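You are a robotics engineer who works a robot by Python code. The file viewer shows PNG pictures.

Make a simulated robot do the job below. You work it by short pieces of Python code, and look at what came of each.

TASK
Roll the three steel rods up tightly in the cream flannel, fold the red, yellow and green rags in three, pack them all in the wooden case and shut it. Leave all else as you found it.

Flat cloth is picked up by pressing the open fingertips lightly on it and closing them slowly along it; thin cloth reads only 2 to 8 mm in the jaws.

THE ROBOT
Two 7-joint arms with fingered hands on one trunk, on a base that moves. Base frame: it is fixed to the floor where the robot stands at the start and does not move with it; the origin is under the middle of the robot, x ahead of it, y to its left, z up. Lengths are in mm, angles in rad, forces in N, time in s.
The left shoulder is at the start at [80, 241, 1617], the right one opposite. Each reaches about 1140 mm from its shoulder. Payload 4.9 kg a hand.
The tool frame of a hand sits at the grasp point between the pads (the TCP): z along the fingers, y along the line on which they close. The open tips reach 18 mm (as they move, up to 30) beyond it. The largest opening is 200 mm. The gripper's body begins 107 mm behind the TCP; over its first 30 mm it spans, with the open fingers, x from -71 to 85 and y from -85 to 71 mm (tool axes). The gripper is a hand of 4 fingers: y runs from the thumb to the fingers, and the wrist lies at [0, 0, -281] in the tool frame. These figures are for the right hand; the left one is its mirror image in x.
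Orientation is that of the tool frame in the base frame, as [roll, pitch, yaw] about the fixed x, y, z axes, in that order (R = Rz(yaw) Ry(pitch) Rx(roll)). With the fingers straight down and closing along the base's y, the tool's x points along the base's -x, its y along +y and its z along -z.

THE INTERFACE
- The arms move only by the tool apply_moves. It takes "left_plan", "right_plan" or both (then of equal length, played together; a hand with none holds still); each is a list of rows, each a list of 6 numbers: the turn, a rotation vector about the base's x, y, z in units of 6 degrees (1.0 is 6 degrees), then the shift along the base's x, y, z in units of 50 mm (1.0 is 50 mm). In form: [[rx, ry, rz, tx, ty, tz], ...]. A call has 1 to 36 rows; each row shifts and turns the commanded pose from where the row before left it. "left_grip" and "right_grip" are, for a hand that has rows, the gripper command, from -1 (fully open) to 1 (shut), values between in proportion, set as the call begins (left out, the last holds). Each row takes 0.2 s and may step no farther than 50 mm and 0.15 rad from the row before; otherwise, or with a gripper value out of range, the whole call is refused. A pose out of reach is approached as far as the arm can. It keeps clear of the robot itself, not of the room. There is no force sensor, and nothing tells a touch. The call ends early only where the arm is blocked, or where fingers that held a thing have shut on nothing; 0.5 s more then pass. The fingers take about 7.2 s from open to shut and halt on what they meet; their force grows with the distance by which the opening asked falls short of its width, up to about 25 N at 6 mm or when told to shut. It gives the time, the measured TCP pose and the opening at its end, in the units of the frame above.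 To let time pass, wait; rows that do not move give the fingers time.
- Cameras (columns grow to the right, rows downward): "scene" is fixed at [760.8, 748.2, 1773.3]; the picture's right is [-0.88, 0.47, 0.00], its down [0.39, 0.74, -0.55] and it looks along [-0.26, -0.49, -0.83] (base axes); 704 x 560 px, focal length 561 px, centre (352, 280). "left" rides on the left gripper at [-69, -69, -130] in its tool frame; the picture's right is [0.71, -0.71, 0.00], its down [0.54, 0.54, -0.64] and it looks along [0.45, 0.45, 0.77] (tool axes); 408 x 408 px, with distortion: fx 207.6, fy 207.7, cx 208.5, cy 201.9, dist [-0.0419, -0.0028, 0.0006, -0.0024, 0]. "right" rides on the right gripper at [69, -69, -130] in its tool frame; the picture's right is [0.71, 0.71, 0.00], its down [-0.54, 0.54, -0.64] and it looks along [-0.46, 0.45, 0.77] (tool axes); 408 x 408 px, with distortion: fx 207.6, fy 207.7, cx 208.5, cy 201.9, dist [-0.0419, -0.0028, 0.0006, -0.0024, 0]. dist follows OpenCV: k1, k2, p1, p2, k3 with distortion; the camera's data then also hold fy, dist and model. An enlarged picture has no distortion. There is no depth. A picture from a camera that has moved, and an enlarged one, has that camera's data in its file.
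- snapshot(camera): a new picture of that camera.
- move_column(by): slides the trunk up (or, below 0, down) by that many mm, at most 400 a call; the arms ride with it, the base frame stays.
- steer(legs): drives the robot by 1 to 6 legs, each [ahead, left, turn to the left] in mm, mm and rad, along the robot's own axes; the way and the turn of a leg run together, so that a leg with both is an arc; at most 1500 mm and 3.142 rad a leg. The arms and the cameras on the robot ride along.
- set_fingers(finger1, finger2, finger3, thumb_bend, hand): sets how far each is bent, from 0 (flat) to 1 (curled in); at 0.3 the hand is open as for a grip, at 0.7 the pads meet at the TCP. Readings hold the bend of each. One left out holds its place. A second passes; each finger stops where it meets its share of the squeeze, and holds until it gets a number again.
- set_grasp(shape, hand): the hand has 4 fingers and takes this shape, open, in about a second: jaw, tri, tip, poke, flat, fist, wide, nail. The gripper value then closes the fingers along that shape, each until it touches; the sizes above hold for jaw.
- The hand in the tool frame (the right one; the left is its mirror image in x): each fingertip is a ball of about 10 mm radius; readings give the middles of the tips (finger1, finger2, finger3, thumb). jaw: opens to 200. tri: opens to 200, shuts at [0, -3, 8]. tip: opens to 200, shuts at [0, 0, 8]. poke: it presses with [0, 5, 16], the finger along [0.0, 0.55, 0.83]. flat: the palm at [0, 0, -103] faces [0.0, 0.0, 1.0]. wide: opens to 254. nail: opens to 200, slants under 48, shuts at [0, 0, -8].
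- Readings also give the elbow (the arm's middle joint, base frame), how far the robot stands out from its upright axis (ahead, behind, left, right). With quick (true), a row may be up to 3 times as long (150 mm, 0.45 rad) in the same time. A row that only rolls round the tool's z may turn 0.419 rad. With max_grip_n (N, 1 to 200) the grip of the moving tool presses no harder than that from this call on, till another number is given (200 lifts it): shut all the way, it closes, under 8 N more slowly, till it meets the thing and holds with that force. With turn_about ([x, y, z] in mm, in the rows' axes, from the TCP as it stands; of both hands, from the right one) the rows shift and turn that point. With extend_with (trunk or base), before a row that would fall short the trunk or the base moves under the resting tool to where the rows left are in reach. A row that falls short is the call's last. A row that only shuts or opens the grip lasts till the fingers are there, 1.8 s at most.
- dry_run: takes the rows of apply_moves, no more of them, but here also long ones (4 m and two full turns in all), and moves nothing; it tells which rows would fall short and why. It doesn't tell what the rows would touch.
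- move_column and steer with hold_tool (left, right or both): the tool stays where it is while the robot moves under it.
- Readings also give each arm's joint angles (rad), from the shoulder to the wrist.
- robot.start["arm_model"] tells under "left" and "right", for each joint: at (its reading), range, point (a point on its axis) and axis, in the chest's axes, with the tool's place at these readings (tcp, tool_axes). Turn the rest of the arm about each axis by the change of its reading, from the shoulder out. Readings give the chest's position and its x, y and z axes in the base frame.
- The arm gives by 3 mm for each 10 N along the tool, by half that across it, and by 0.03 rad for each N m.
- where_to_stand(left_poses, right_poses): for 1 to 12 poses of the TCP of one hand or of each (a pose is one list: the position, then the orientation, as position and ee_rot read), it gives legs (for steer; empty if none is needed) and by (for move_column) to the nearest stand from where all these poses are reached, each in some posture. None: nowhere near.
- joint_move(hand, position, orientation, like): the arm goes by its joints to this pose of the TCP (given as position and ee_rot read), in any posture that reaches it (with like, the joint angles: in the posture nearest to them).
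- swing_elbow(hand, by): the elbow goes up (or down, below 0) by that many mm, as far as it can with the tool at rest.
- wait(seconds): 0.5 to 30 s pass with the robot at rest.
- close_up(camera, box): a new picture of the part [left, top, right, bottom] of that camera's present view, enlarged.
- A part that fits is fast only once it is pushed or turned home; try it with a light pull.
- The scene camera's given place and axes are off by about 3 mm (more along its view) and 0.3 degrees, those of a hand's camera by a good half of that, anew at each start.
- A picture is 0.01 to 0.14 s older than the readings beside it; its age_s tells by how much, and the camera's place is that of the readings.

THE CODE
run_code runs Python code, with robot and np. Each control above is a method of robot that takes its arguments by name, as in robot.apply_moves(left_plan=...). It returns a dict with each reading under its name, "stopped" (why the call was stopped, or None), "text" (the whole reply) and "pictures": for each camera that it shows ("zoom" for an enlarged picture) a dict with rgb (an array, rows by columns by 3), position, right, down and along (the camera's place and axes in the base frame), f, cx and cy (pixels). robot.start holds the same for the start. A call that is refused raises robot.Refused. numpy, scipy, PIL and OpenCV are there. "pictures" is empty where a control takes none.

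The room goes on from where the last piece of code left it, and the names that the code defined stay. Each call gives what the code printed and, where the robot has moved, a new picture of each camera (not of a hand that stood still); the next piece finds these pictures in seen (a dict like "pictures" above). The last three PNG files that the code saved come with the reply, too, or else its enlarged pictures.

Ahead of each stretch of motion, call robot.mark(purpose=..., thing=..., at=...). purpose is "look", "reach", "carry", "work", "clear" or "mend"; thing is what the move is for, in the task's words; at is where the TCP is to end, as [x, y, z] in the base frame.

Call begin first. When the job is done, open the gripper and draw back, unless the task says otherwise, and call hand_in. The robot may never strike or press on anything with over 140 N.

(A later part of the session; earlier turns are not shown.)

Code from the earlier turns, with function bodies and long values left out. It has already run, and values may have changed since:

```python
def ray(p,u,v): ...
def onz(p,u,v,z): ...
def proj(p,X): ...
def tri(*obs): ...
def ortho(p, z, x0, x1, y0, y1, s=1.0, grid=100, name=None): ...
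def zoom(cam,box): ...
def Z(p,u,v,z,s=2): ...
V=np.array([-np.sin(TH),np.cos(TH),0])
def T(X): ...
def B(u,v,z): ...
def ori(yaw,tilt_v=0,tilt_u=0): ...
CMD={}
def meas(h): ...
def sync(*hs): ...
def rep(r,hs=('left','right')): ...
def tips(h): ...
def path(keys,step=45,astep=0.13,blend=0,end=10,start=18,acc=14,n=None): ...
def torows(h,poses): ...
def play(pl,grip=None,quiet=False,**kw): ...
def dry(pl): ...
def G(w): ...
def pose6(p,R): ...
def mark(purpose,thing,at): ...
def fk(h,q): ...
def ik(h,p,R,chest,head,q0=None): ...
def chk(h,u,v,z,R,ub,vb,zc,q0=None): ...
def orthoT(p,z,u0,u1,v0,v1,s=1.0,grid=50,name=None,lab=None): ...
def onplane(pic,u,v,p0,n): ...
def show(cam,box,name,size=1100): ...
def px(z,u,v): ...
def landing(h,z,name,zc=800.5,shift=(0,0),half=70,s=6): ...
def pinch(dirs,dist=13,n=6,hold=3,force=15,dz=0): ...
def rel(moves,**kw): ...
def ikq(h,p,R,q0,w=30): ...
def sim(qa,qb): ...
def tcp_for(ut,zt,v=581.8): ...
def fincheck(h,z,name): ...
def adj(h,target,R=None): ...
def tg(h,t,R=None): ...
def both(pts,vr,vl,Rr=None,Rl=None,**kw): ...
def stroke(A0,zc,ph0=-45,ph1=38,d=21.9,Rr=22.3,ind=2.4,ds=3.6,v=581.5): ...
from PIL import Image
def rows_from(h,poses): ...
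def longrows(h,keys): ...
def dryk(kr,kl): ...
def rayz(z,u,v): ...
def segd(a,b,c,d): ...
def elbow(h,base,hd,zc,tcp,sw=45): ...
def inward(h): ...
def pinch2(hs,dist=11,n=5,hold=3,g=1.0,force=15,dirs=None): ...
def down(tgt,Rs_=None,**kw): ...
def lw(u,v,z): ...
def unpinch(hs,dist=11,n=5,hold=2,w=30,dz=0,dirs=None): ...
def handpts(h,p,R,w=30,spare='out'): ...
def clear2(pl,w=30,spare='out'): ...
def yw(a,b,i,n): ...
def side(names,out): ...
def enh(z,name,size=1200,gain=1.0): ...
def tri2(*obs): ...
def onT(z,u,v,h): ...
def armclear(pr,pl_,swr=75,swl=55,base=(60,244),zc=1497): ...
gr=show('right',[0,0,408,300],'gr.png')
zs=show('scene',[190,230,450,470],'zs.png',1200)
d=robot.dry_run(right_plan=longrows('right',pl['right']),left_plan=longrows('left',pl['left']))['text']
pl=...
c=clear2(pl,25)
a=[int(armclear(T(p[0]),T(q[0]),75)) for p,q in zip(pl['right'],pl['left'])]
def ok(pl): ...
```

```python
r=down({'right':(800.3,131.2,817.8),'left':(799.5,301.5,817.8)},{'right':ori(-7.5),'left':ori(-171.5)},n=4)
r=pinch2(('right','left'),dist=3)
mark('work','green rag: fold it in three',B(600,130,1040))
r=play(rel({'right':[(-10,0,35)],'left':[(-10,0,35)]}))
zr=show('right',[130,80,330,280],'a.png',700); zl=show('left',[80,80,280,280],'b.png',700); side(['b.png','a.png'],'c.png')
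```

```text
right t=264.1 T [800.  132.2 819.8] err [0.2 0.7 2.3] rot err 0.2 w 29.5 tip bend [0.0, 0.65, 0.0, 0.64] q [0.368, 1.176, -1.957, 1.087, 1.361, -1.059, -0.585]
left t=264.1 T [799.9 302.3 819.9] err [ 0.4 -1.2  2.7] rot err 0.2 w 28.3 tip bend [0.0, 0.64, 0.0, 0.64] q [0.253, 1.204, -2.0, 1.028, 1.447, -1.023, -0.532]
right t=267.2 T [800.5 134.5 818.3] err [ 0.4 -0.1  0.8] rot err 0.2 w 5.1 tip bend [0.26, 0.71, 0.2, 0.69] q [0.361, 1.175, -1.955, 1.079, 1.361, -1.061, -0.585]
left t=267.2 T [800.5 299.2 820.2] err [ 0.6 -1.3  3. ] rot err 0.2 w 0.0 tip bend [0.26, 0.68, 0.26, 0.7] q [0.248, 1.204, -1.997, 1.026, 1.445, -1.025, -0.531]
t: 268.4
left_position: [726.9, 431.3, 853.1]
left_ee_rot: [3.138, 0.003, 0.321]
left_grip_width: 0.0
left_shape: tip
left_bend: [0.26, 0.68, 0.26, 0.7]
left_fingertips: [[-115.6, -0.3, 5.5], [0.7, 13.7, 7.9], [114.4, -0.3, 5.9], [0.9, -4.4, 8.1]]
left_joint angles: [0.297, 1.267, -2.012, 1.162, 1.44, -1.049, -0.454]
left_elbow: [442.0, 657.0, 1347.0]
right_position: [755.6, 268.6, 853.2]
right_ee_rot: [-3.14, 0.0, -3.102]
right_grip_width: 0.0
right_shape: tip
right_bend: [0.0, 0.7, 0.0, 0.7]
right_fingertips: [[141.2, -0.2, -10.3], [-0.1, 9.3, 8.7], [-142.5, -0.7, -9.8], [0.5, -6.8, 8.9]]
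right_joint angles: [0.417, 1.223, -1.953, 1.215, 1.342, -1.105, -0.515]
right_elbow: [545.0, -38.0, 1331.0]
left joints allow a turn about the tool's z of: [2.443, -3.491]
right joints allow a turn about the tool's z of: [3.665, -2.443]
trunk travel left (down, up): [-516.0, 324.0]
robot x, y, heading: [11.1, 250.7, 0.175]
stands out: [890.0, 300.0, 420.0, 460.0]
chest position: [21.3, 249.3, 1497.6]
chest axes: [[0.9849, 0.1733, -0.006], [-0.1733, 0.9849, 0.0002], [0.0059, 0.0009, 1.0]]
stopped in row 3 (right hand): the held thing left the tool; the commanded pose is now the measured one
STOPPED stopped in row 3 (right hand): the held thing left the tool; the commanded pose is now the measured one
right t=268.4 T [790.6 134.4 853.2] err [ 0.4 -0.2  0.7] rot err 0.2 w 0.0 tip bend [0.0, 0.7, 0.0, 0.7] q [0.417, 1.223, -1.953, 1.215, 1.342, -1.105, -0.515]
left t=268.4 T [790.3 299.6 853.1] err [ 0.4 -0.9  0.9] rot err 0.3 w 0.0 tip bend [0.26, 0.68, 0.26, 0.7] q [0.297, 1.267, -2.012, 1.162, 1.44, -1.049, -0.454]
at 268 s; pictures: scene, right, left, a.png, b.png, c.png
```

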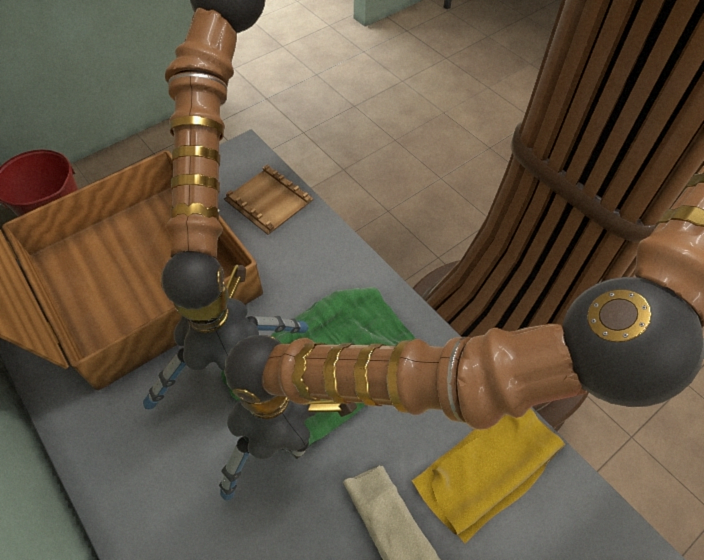

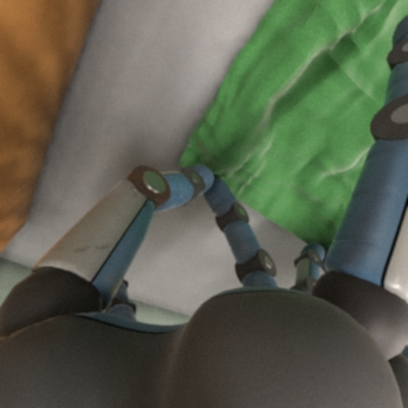

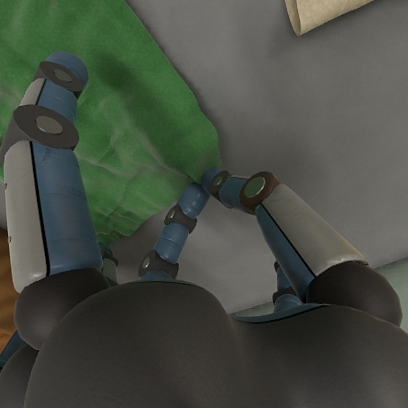

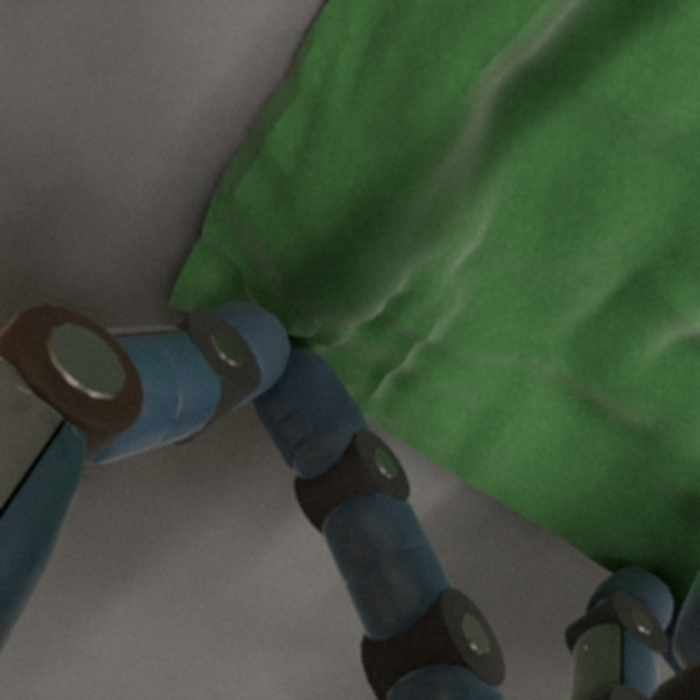

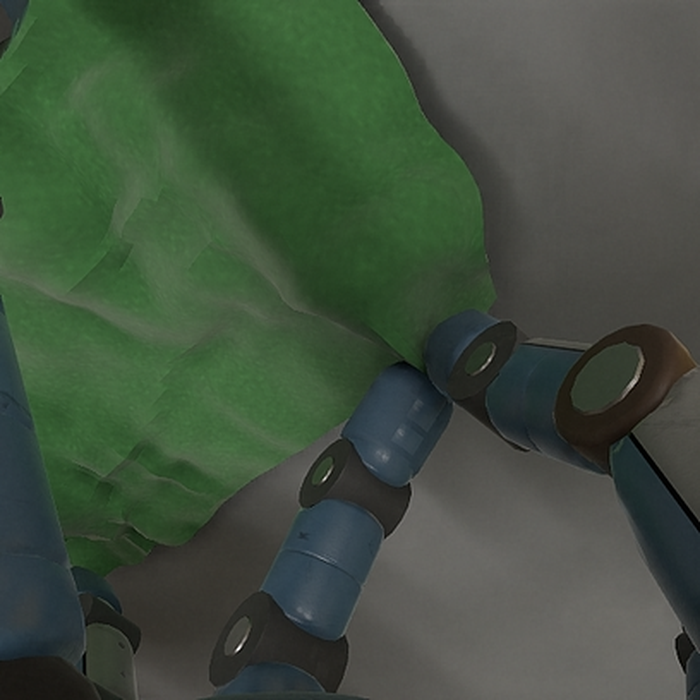

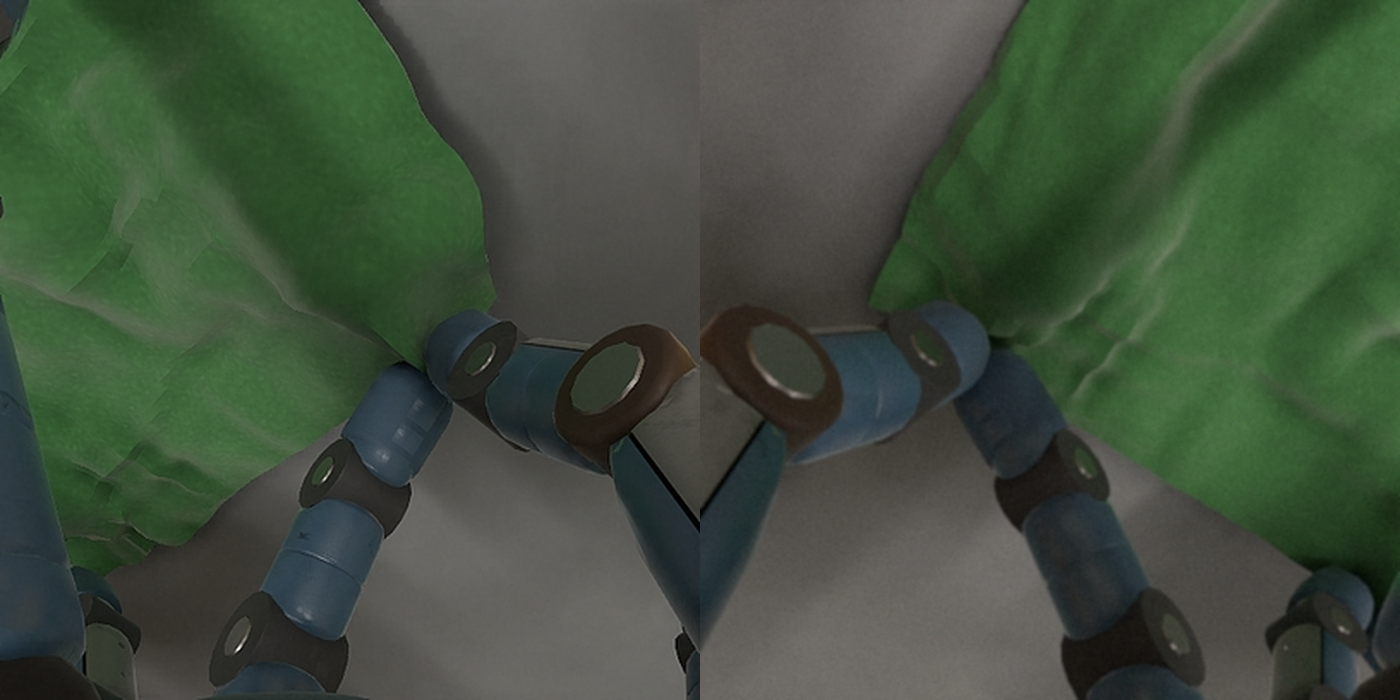

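```python
sync('right')
zr=zoom('right',[130,80,330,280]); orthoT(zr,804,730,850,80,220,s=6,grid=10,name='a.png')
zl=zoom('left',[60,170,200,280]); orthoT(zl,804,730,850,80,220,s=6,grid=10,name='b.png'); side(['b.png','a.png'],'c.png')
print(CMD['right'][0],meas('right')[0],CMD['left'][0],meas('left')[0])
```

```text
[755.6 268.6 853.2] [755.6 268.6 853.2] [726.3 432.1 852.2] [726.9 431.3 853.1]
at 268 s; pictures: a.png, b.png, c.png
```

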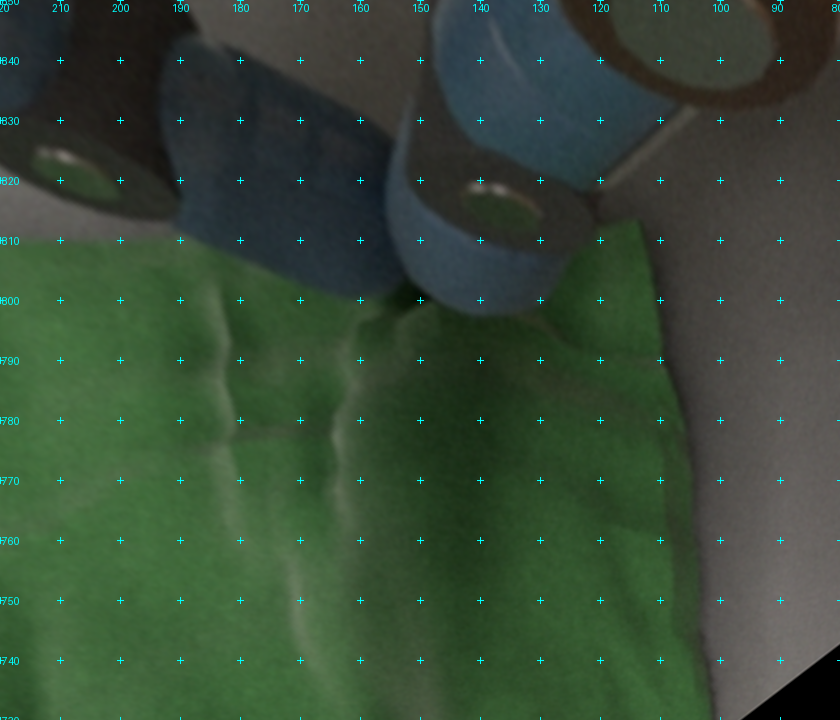

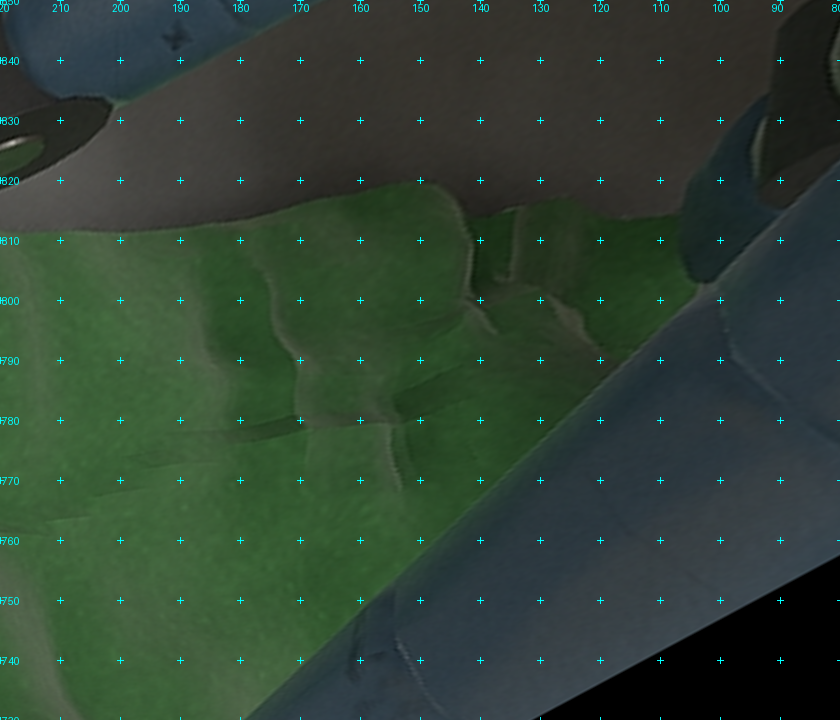

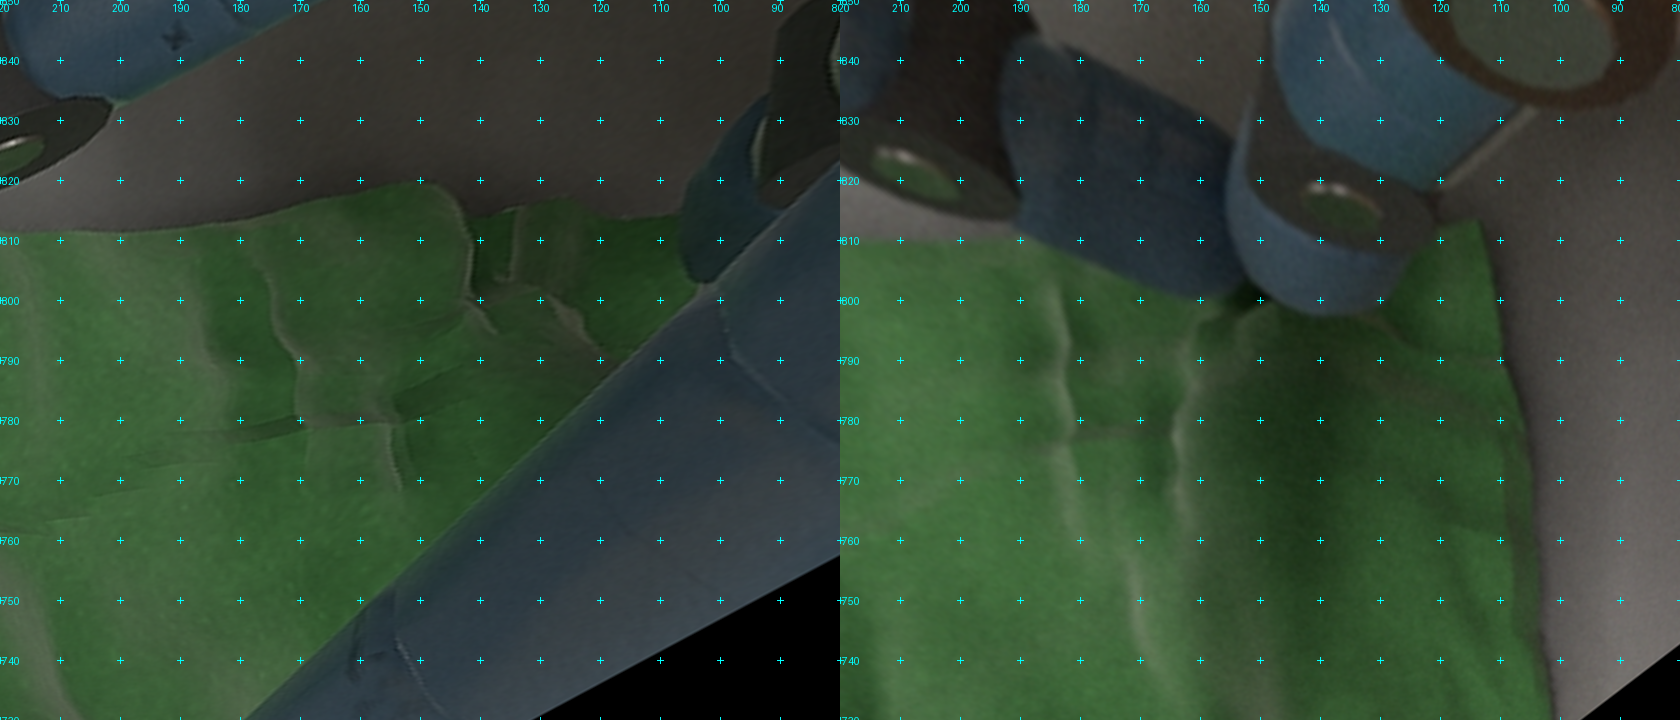

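```python
mark('mend','green rag: pinch its right corner again',B(802,142,817))
Rq=ori(-2)
pl=path({'right':[adj('right',(800,140,842),Rq),adj('right',(802,141.5,832),Rq)]},n=6); print(clear2(pl,34))
r=play(pl,grip={'right':G(34)})
r=down({'right':(802,141.5,817.0)},n=3); print(tips('right'))
r=pinch2(('right',),dist=4,n=6,hold=3,dirs={'right':-V})
r=play(rel({'right':[(-11,-3,36)]}))
zr=show('right',[130,80,330,280],'a.png',900)
```

```text
[15, 14, 13, 12, 12, 12]
right t=270.1 T [801.6 141.8 831.9] err [-0.4  0.3 -0.1] rot err 0.1 w 34.6 tip bend [0.0, 0.63, 0.0, 0.63] q [0.367, 1.187, -1.939, 1.112, 1.351, -1.082, -0.663]
right t=271.0 T [802.5 141.  819.8] err [ 0.1 -0.2  2.7] rot err 0.1 w 35.2 tip bend [0.0, 0.64, 0.0, 0.63] q [0.353, 1.166, -1.934, 1.072, 1.347, -1.072, -0.682]
[[656.3 146.4 831.9]
 [801.4 167.5 812.3]
 [948.2 135.2 832.5]
 [801.6 114.8 812. ]]
right t=274.8 T [802.4 139.5 819. ] err [0.1 2.3 1.9] rot err 0.4 w 4.6 tip bend [0.26, 0.68, 0.26, 0.7] q [0.361, 1.164, -1.934, 1.077, 1.346, -1.066, -0.686]
right t=275.9 T [790.9 134.7 853.5] err [-0.4  0.5  0.4] rot err 0.2 w 4.5 tip bend [0.26, 0.68, 0.26, 0.7] q [0.419, 1.223, -1.955, 1.218, 1.342, -1.1, -0.613]
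at 276 s; pictures: scene, right, a.png
```

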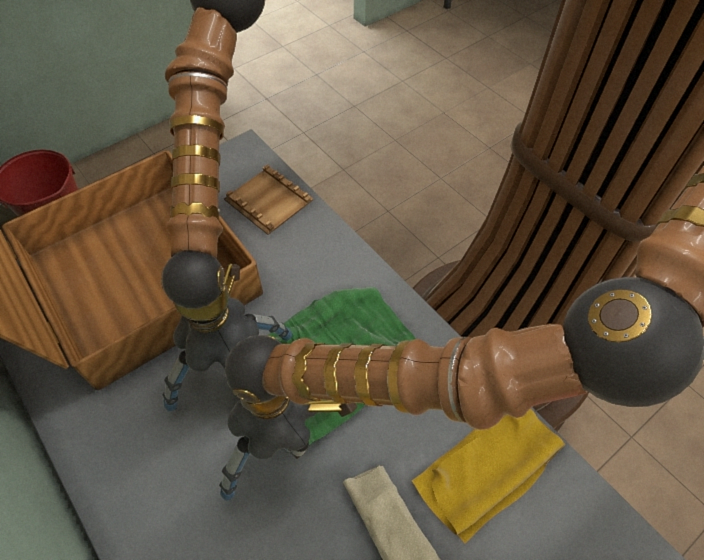

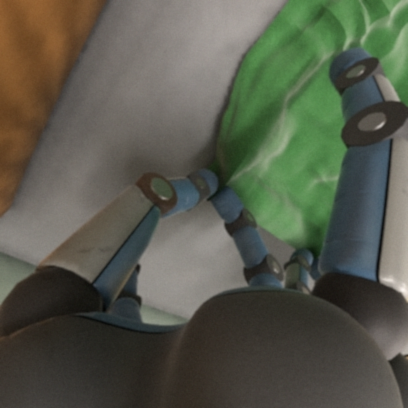

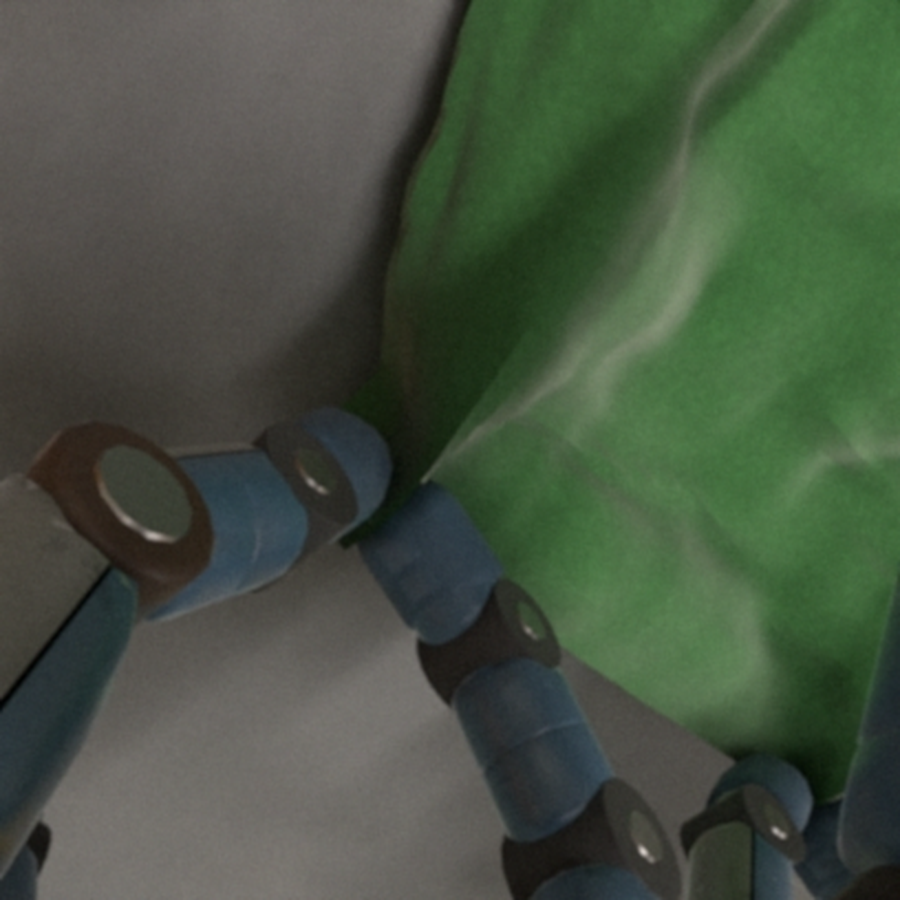

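```python
zs=show('scene',[290,275,440,375],'zs.png',1200)
zr=show('right',[230,0,408,140],'zr.png',1000)
orthoT(zs,805,440,640,70,350,s=4,grid=20,name='os.png')
```

```text
at 276 s; pictures: zs.png, zr.png, os.png
```

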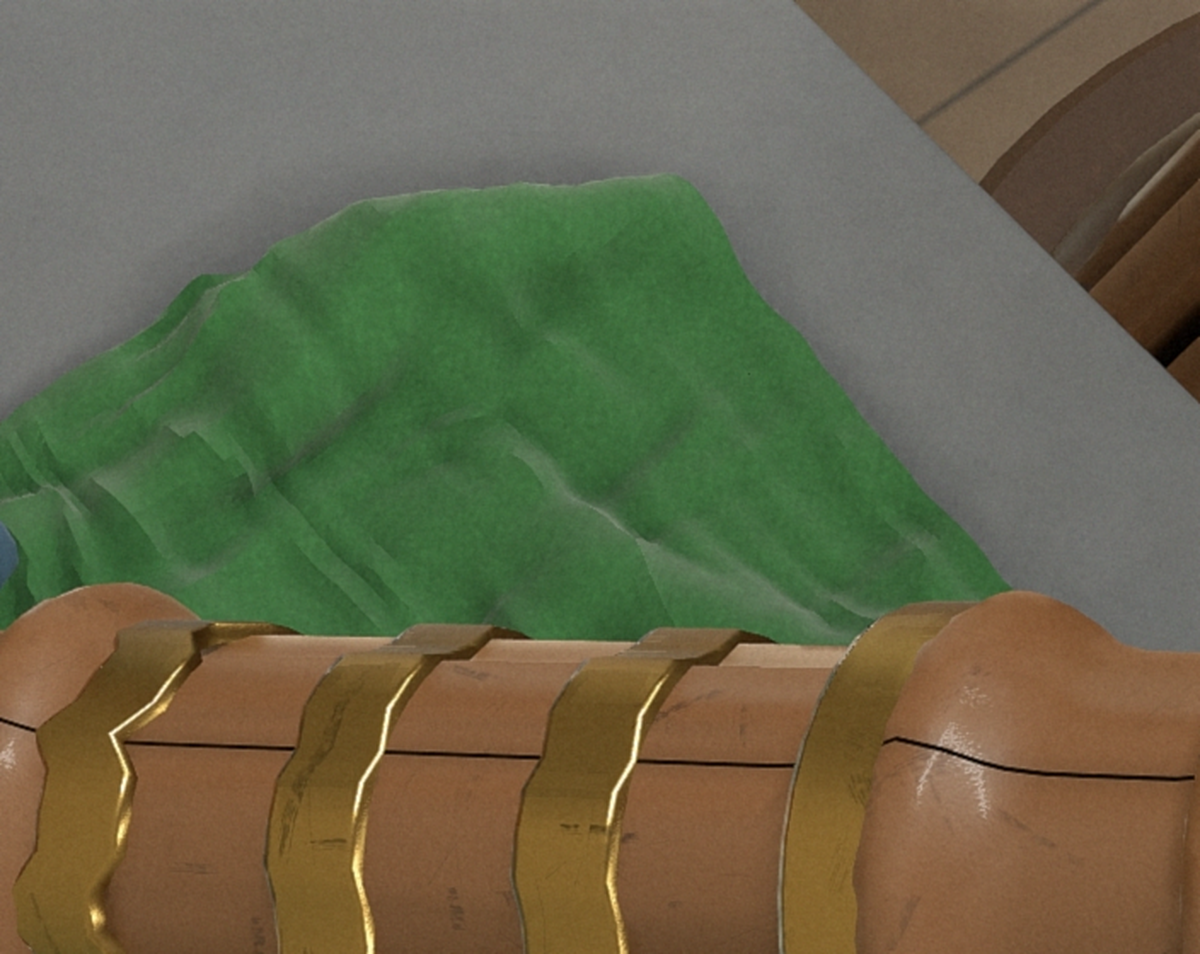

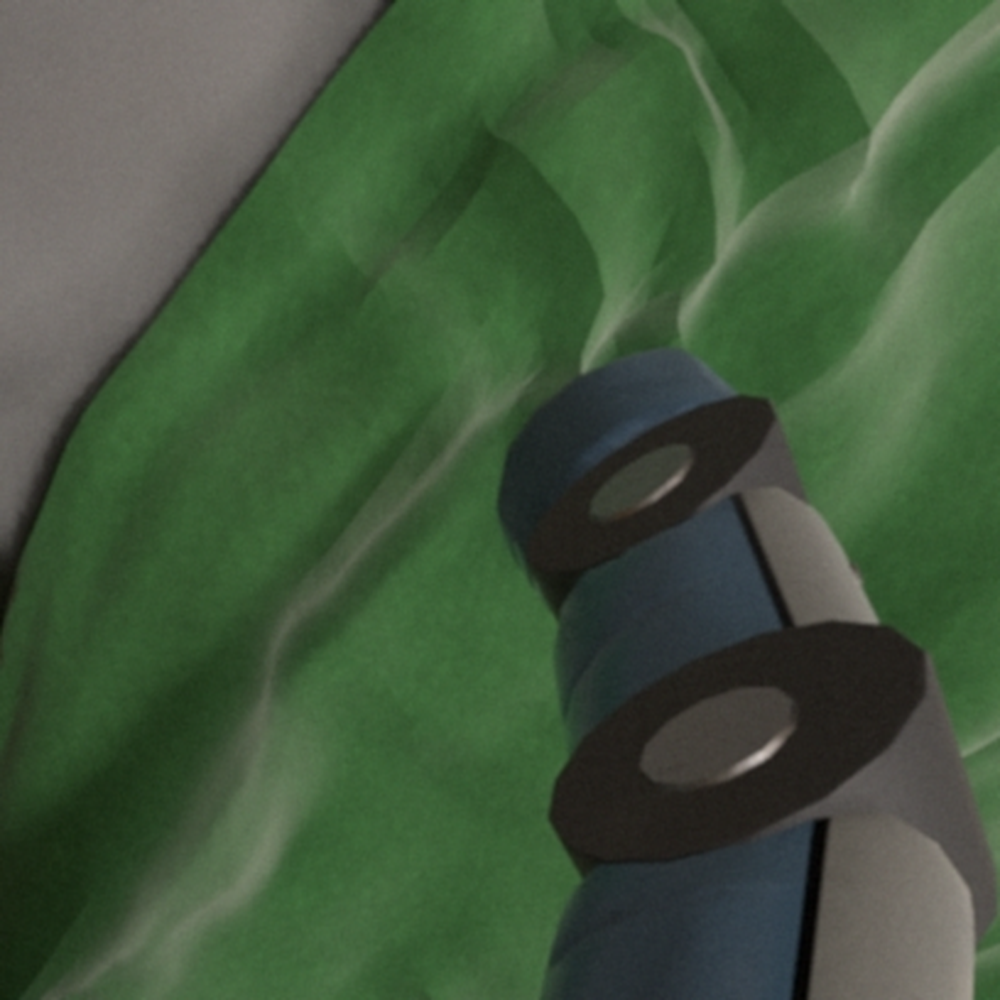

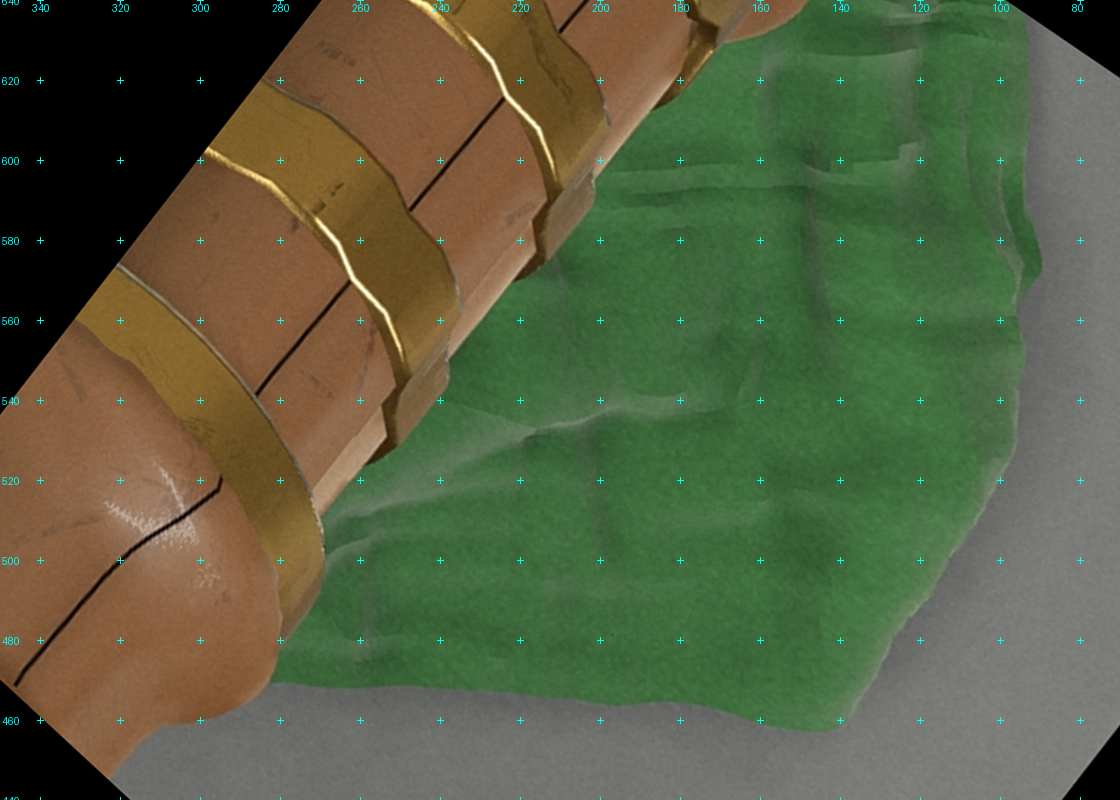

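```python
way=[(715,955),(590,1090),(500,1170),(480,1188)]
pl=path({'right':[adj('right',(u,134,z),ori(0)) for u,z in way],'left':[adj('left',(u,299.6,z),ori(-180)) for u,z in way]},step=36,blend=30)
print(clear2(pl,3,'in'))
if ok(pl):
    mark('work','green rag: let it hang out flat',B(480,134,1188))
    r=play(pl)
    zs=show('scene',[280,150,520,400],'zs.png',1100)
    zr=show('right',[130,60,350,280],'a.png',800); zl=show('left',[60,60,280,280],'b.png',800); side(['b.png','a.png'],'c.png'); Image.open('zs.png').save('zs2.png')
```

```text
[26, 26, 26, 26, 26, 26, 26, 26, 26, 26, 26, 26, 26, 26, 26]
right t=279.4 T [ 479.6  133.9 1188.2] err [-0.8  0.4  0.6] rot err 0.4 w 4.3 tip bend [0.26, 0.68, 0.26, 0.7] q [0.766, 1.644, -1.696, 2.47, 1.51, -1.429, 0.134]
left t=279.4 T [ 479.7  299.8 1188.4] err [-0.1 -0.6  1.4] rot err 0.5 w 0.0 tip bend [0.26, 0.68, 0.26, 0.7] q [0.607, 1.751, -1.747, 2.412, 1.557, -1.312, 0.22]
at 281 s; pictures: scene, right, left, b.png, c.png, zs2.png
```

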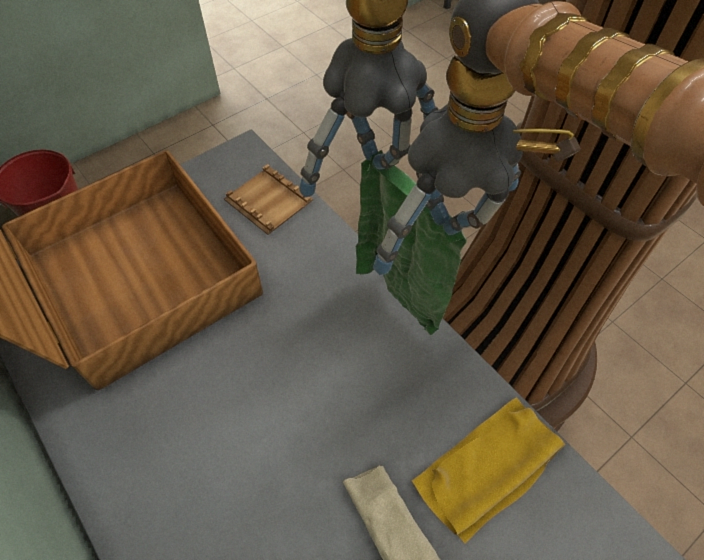

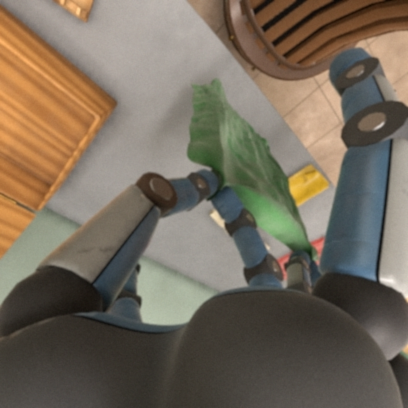

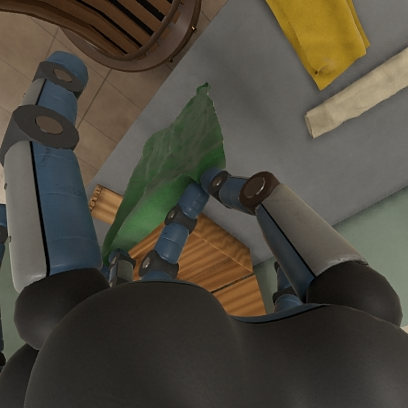

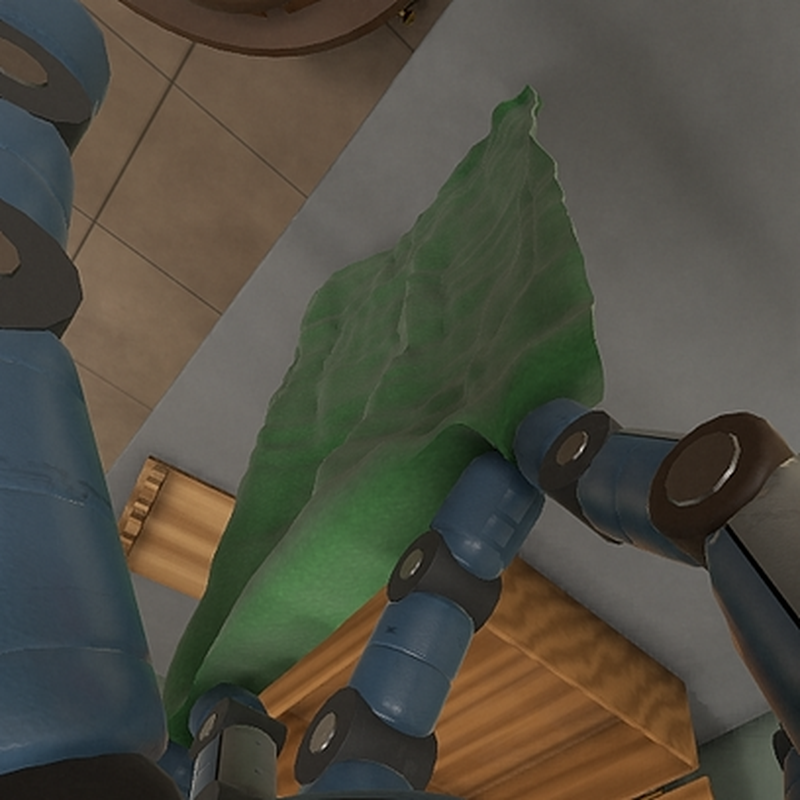

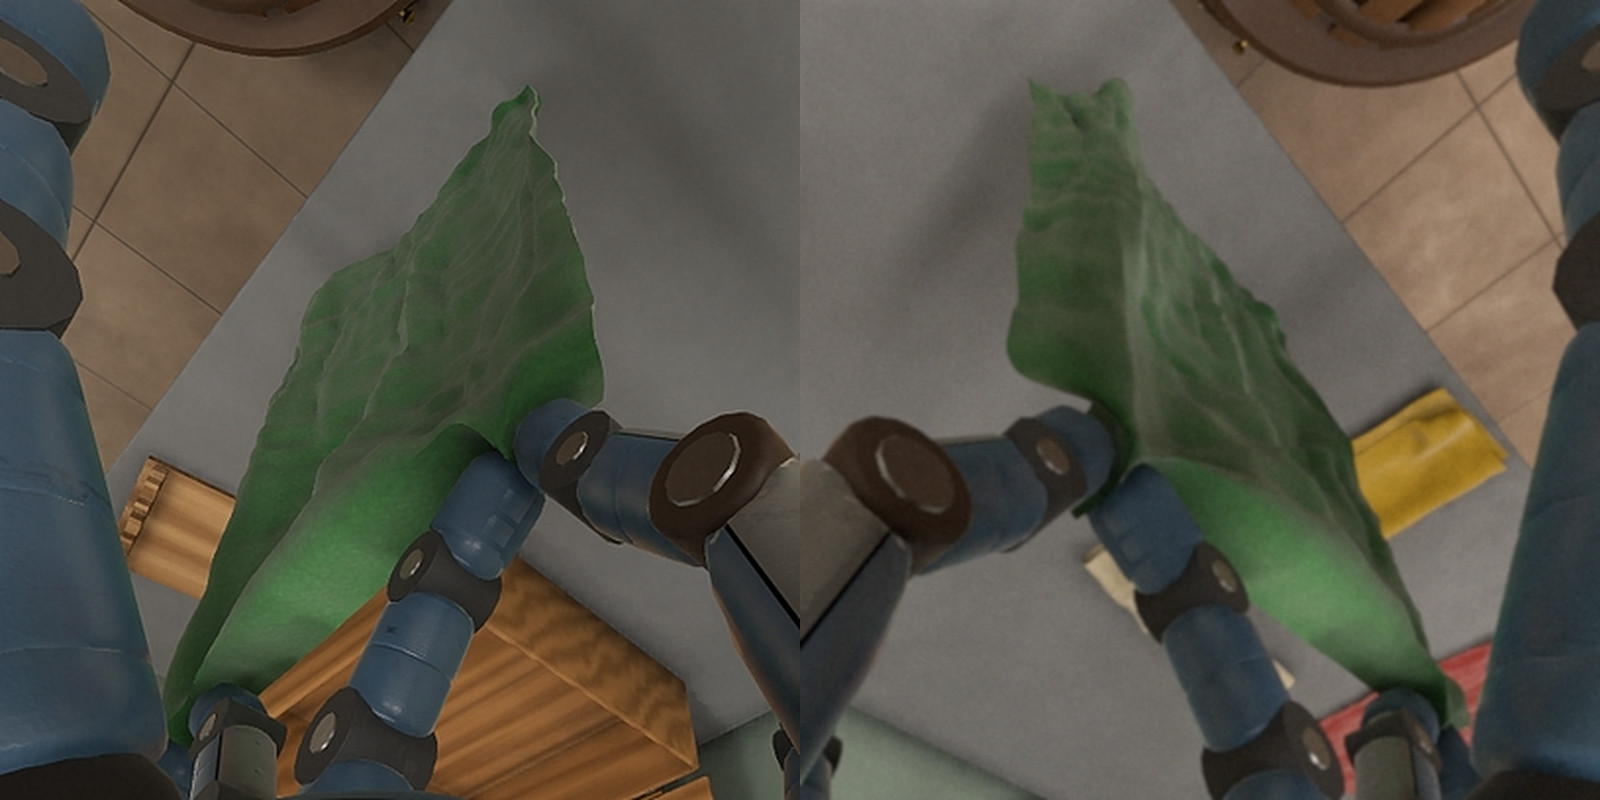

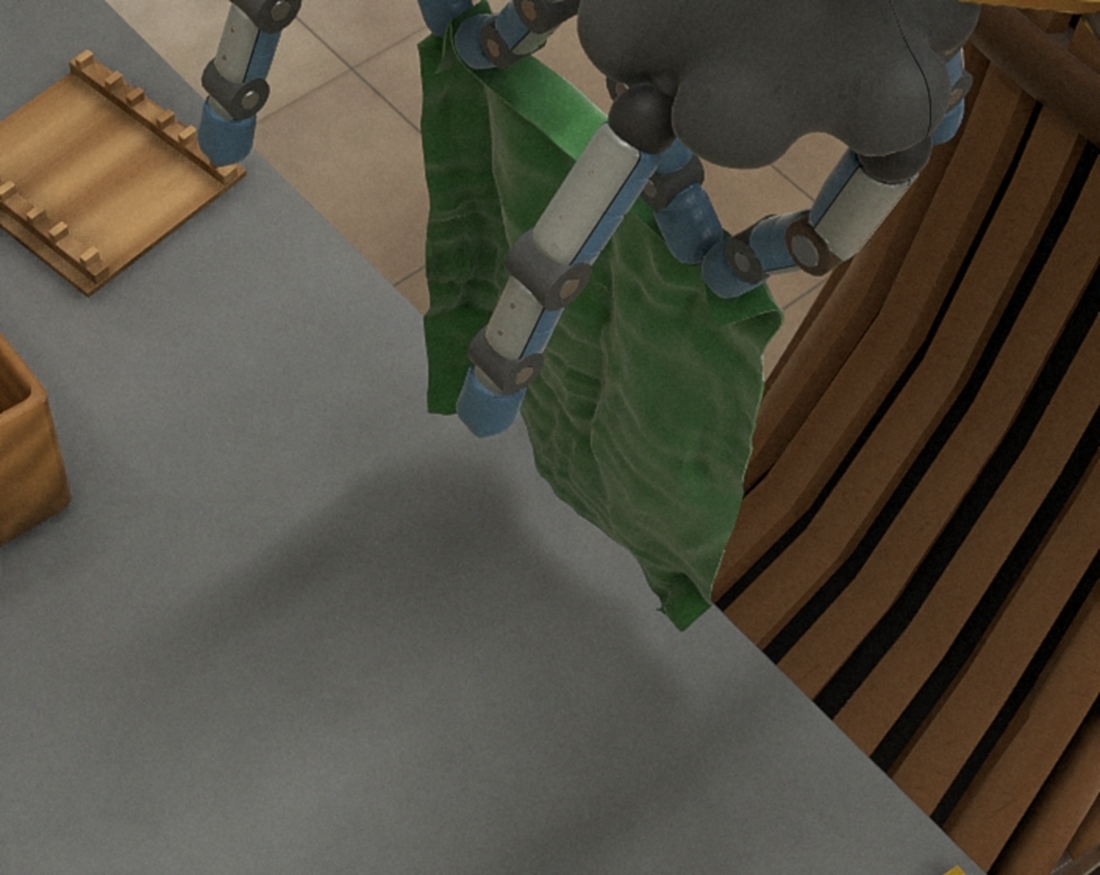

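```python
print('R',tri2((zs,428,412),(zr,230,80)))
print('L',tri2((zs,682,630),(zl,530,87)))
for h in (830,845): print(h,onT(zr,325,82,h),onT(zl,315,295,h),onT(zl,390,248,h),onT(zs,540,472,h),onT(zs,625,548,h))
```

```text
R (array([471.5, 104.6, 849.6]), [12.2, 12.2])
L (array([456. , 312.6, 873.1]), [2.4, 2.4])
830 [444.5 137.6 830. ] [443.9 107.  830. ] [460.9 170.7 830. ] [429.7 175.3 830. ] [425.1 243.1 830. ]
845 [443.4 135.3 845. ] [442.9 115.1 845. ] [459.4 176.9 845. ] [436.9 182.2 845. ] [432.3 248.9 845. ]
at 281 s; pictures: none, as the robot has not moved
```

```python
way=[(492,0,1146),(535,12,1112),(585,22,1080),(648,22,1022)]
pl=path({'right':[adj('right',(u,134+dv,z)) for u,dv,z in way],'left':[adj('left',(u,299.8+dv,z)) for u,dv,z in way]},step=26,blend=20)
mark('work','green rag: lay its first third',B(648,156,1022))
r=play(pl)
zr=show('right',[100,0,408,260],'zr.png',900); zl=show('left',[0,0,308,260],'zl.png',900); side(['zl.png','zr.png'],'d.png')
orthoT(zr,804,450,680,70,390,s=2.6,grid=20,name='a.png');orthoT(zl,804,450,680,70,390,s=2.6,grid=20,name='b.png'); side(['b.png','a.png'],'c.png'); Image.open('d.png').save('d2.png')
zs=show('scene',[230,220,470,430],'zs.png',1100)
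```

```text
right t=283.4 T [ 647.8  156.2 1022. ] err [-1.   0.6  0.6] rot err 0.3 w 4.3 tip bend [0.26, 0.68, 0.26, 0.7] q [0.613, 1.456, -1.923, 1.916, 1.333, -1.279, -0.209]
left t=283.4 T [ 647.9  321.6 1022.5] err [-0.2 -0.9  1.9] rot err 0.6 w 0.0 tip bend [0.26, 0.68, 0.26, 0.7] q [0.564, 1.539, -1.99, 1.908, 1.396, -1.182, -0.188]
at 284 s; pictures: scene, right, left, c.png, d2.png, zs.png
```

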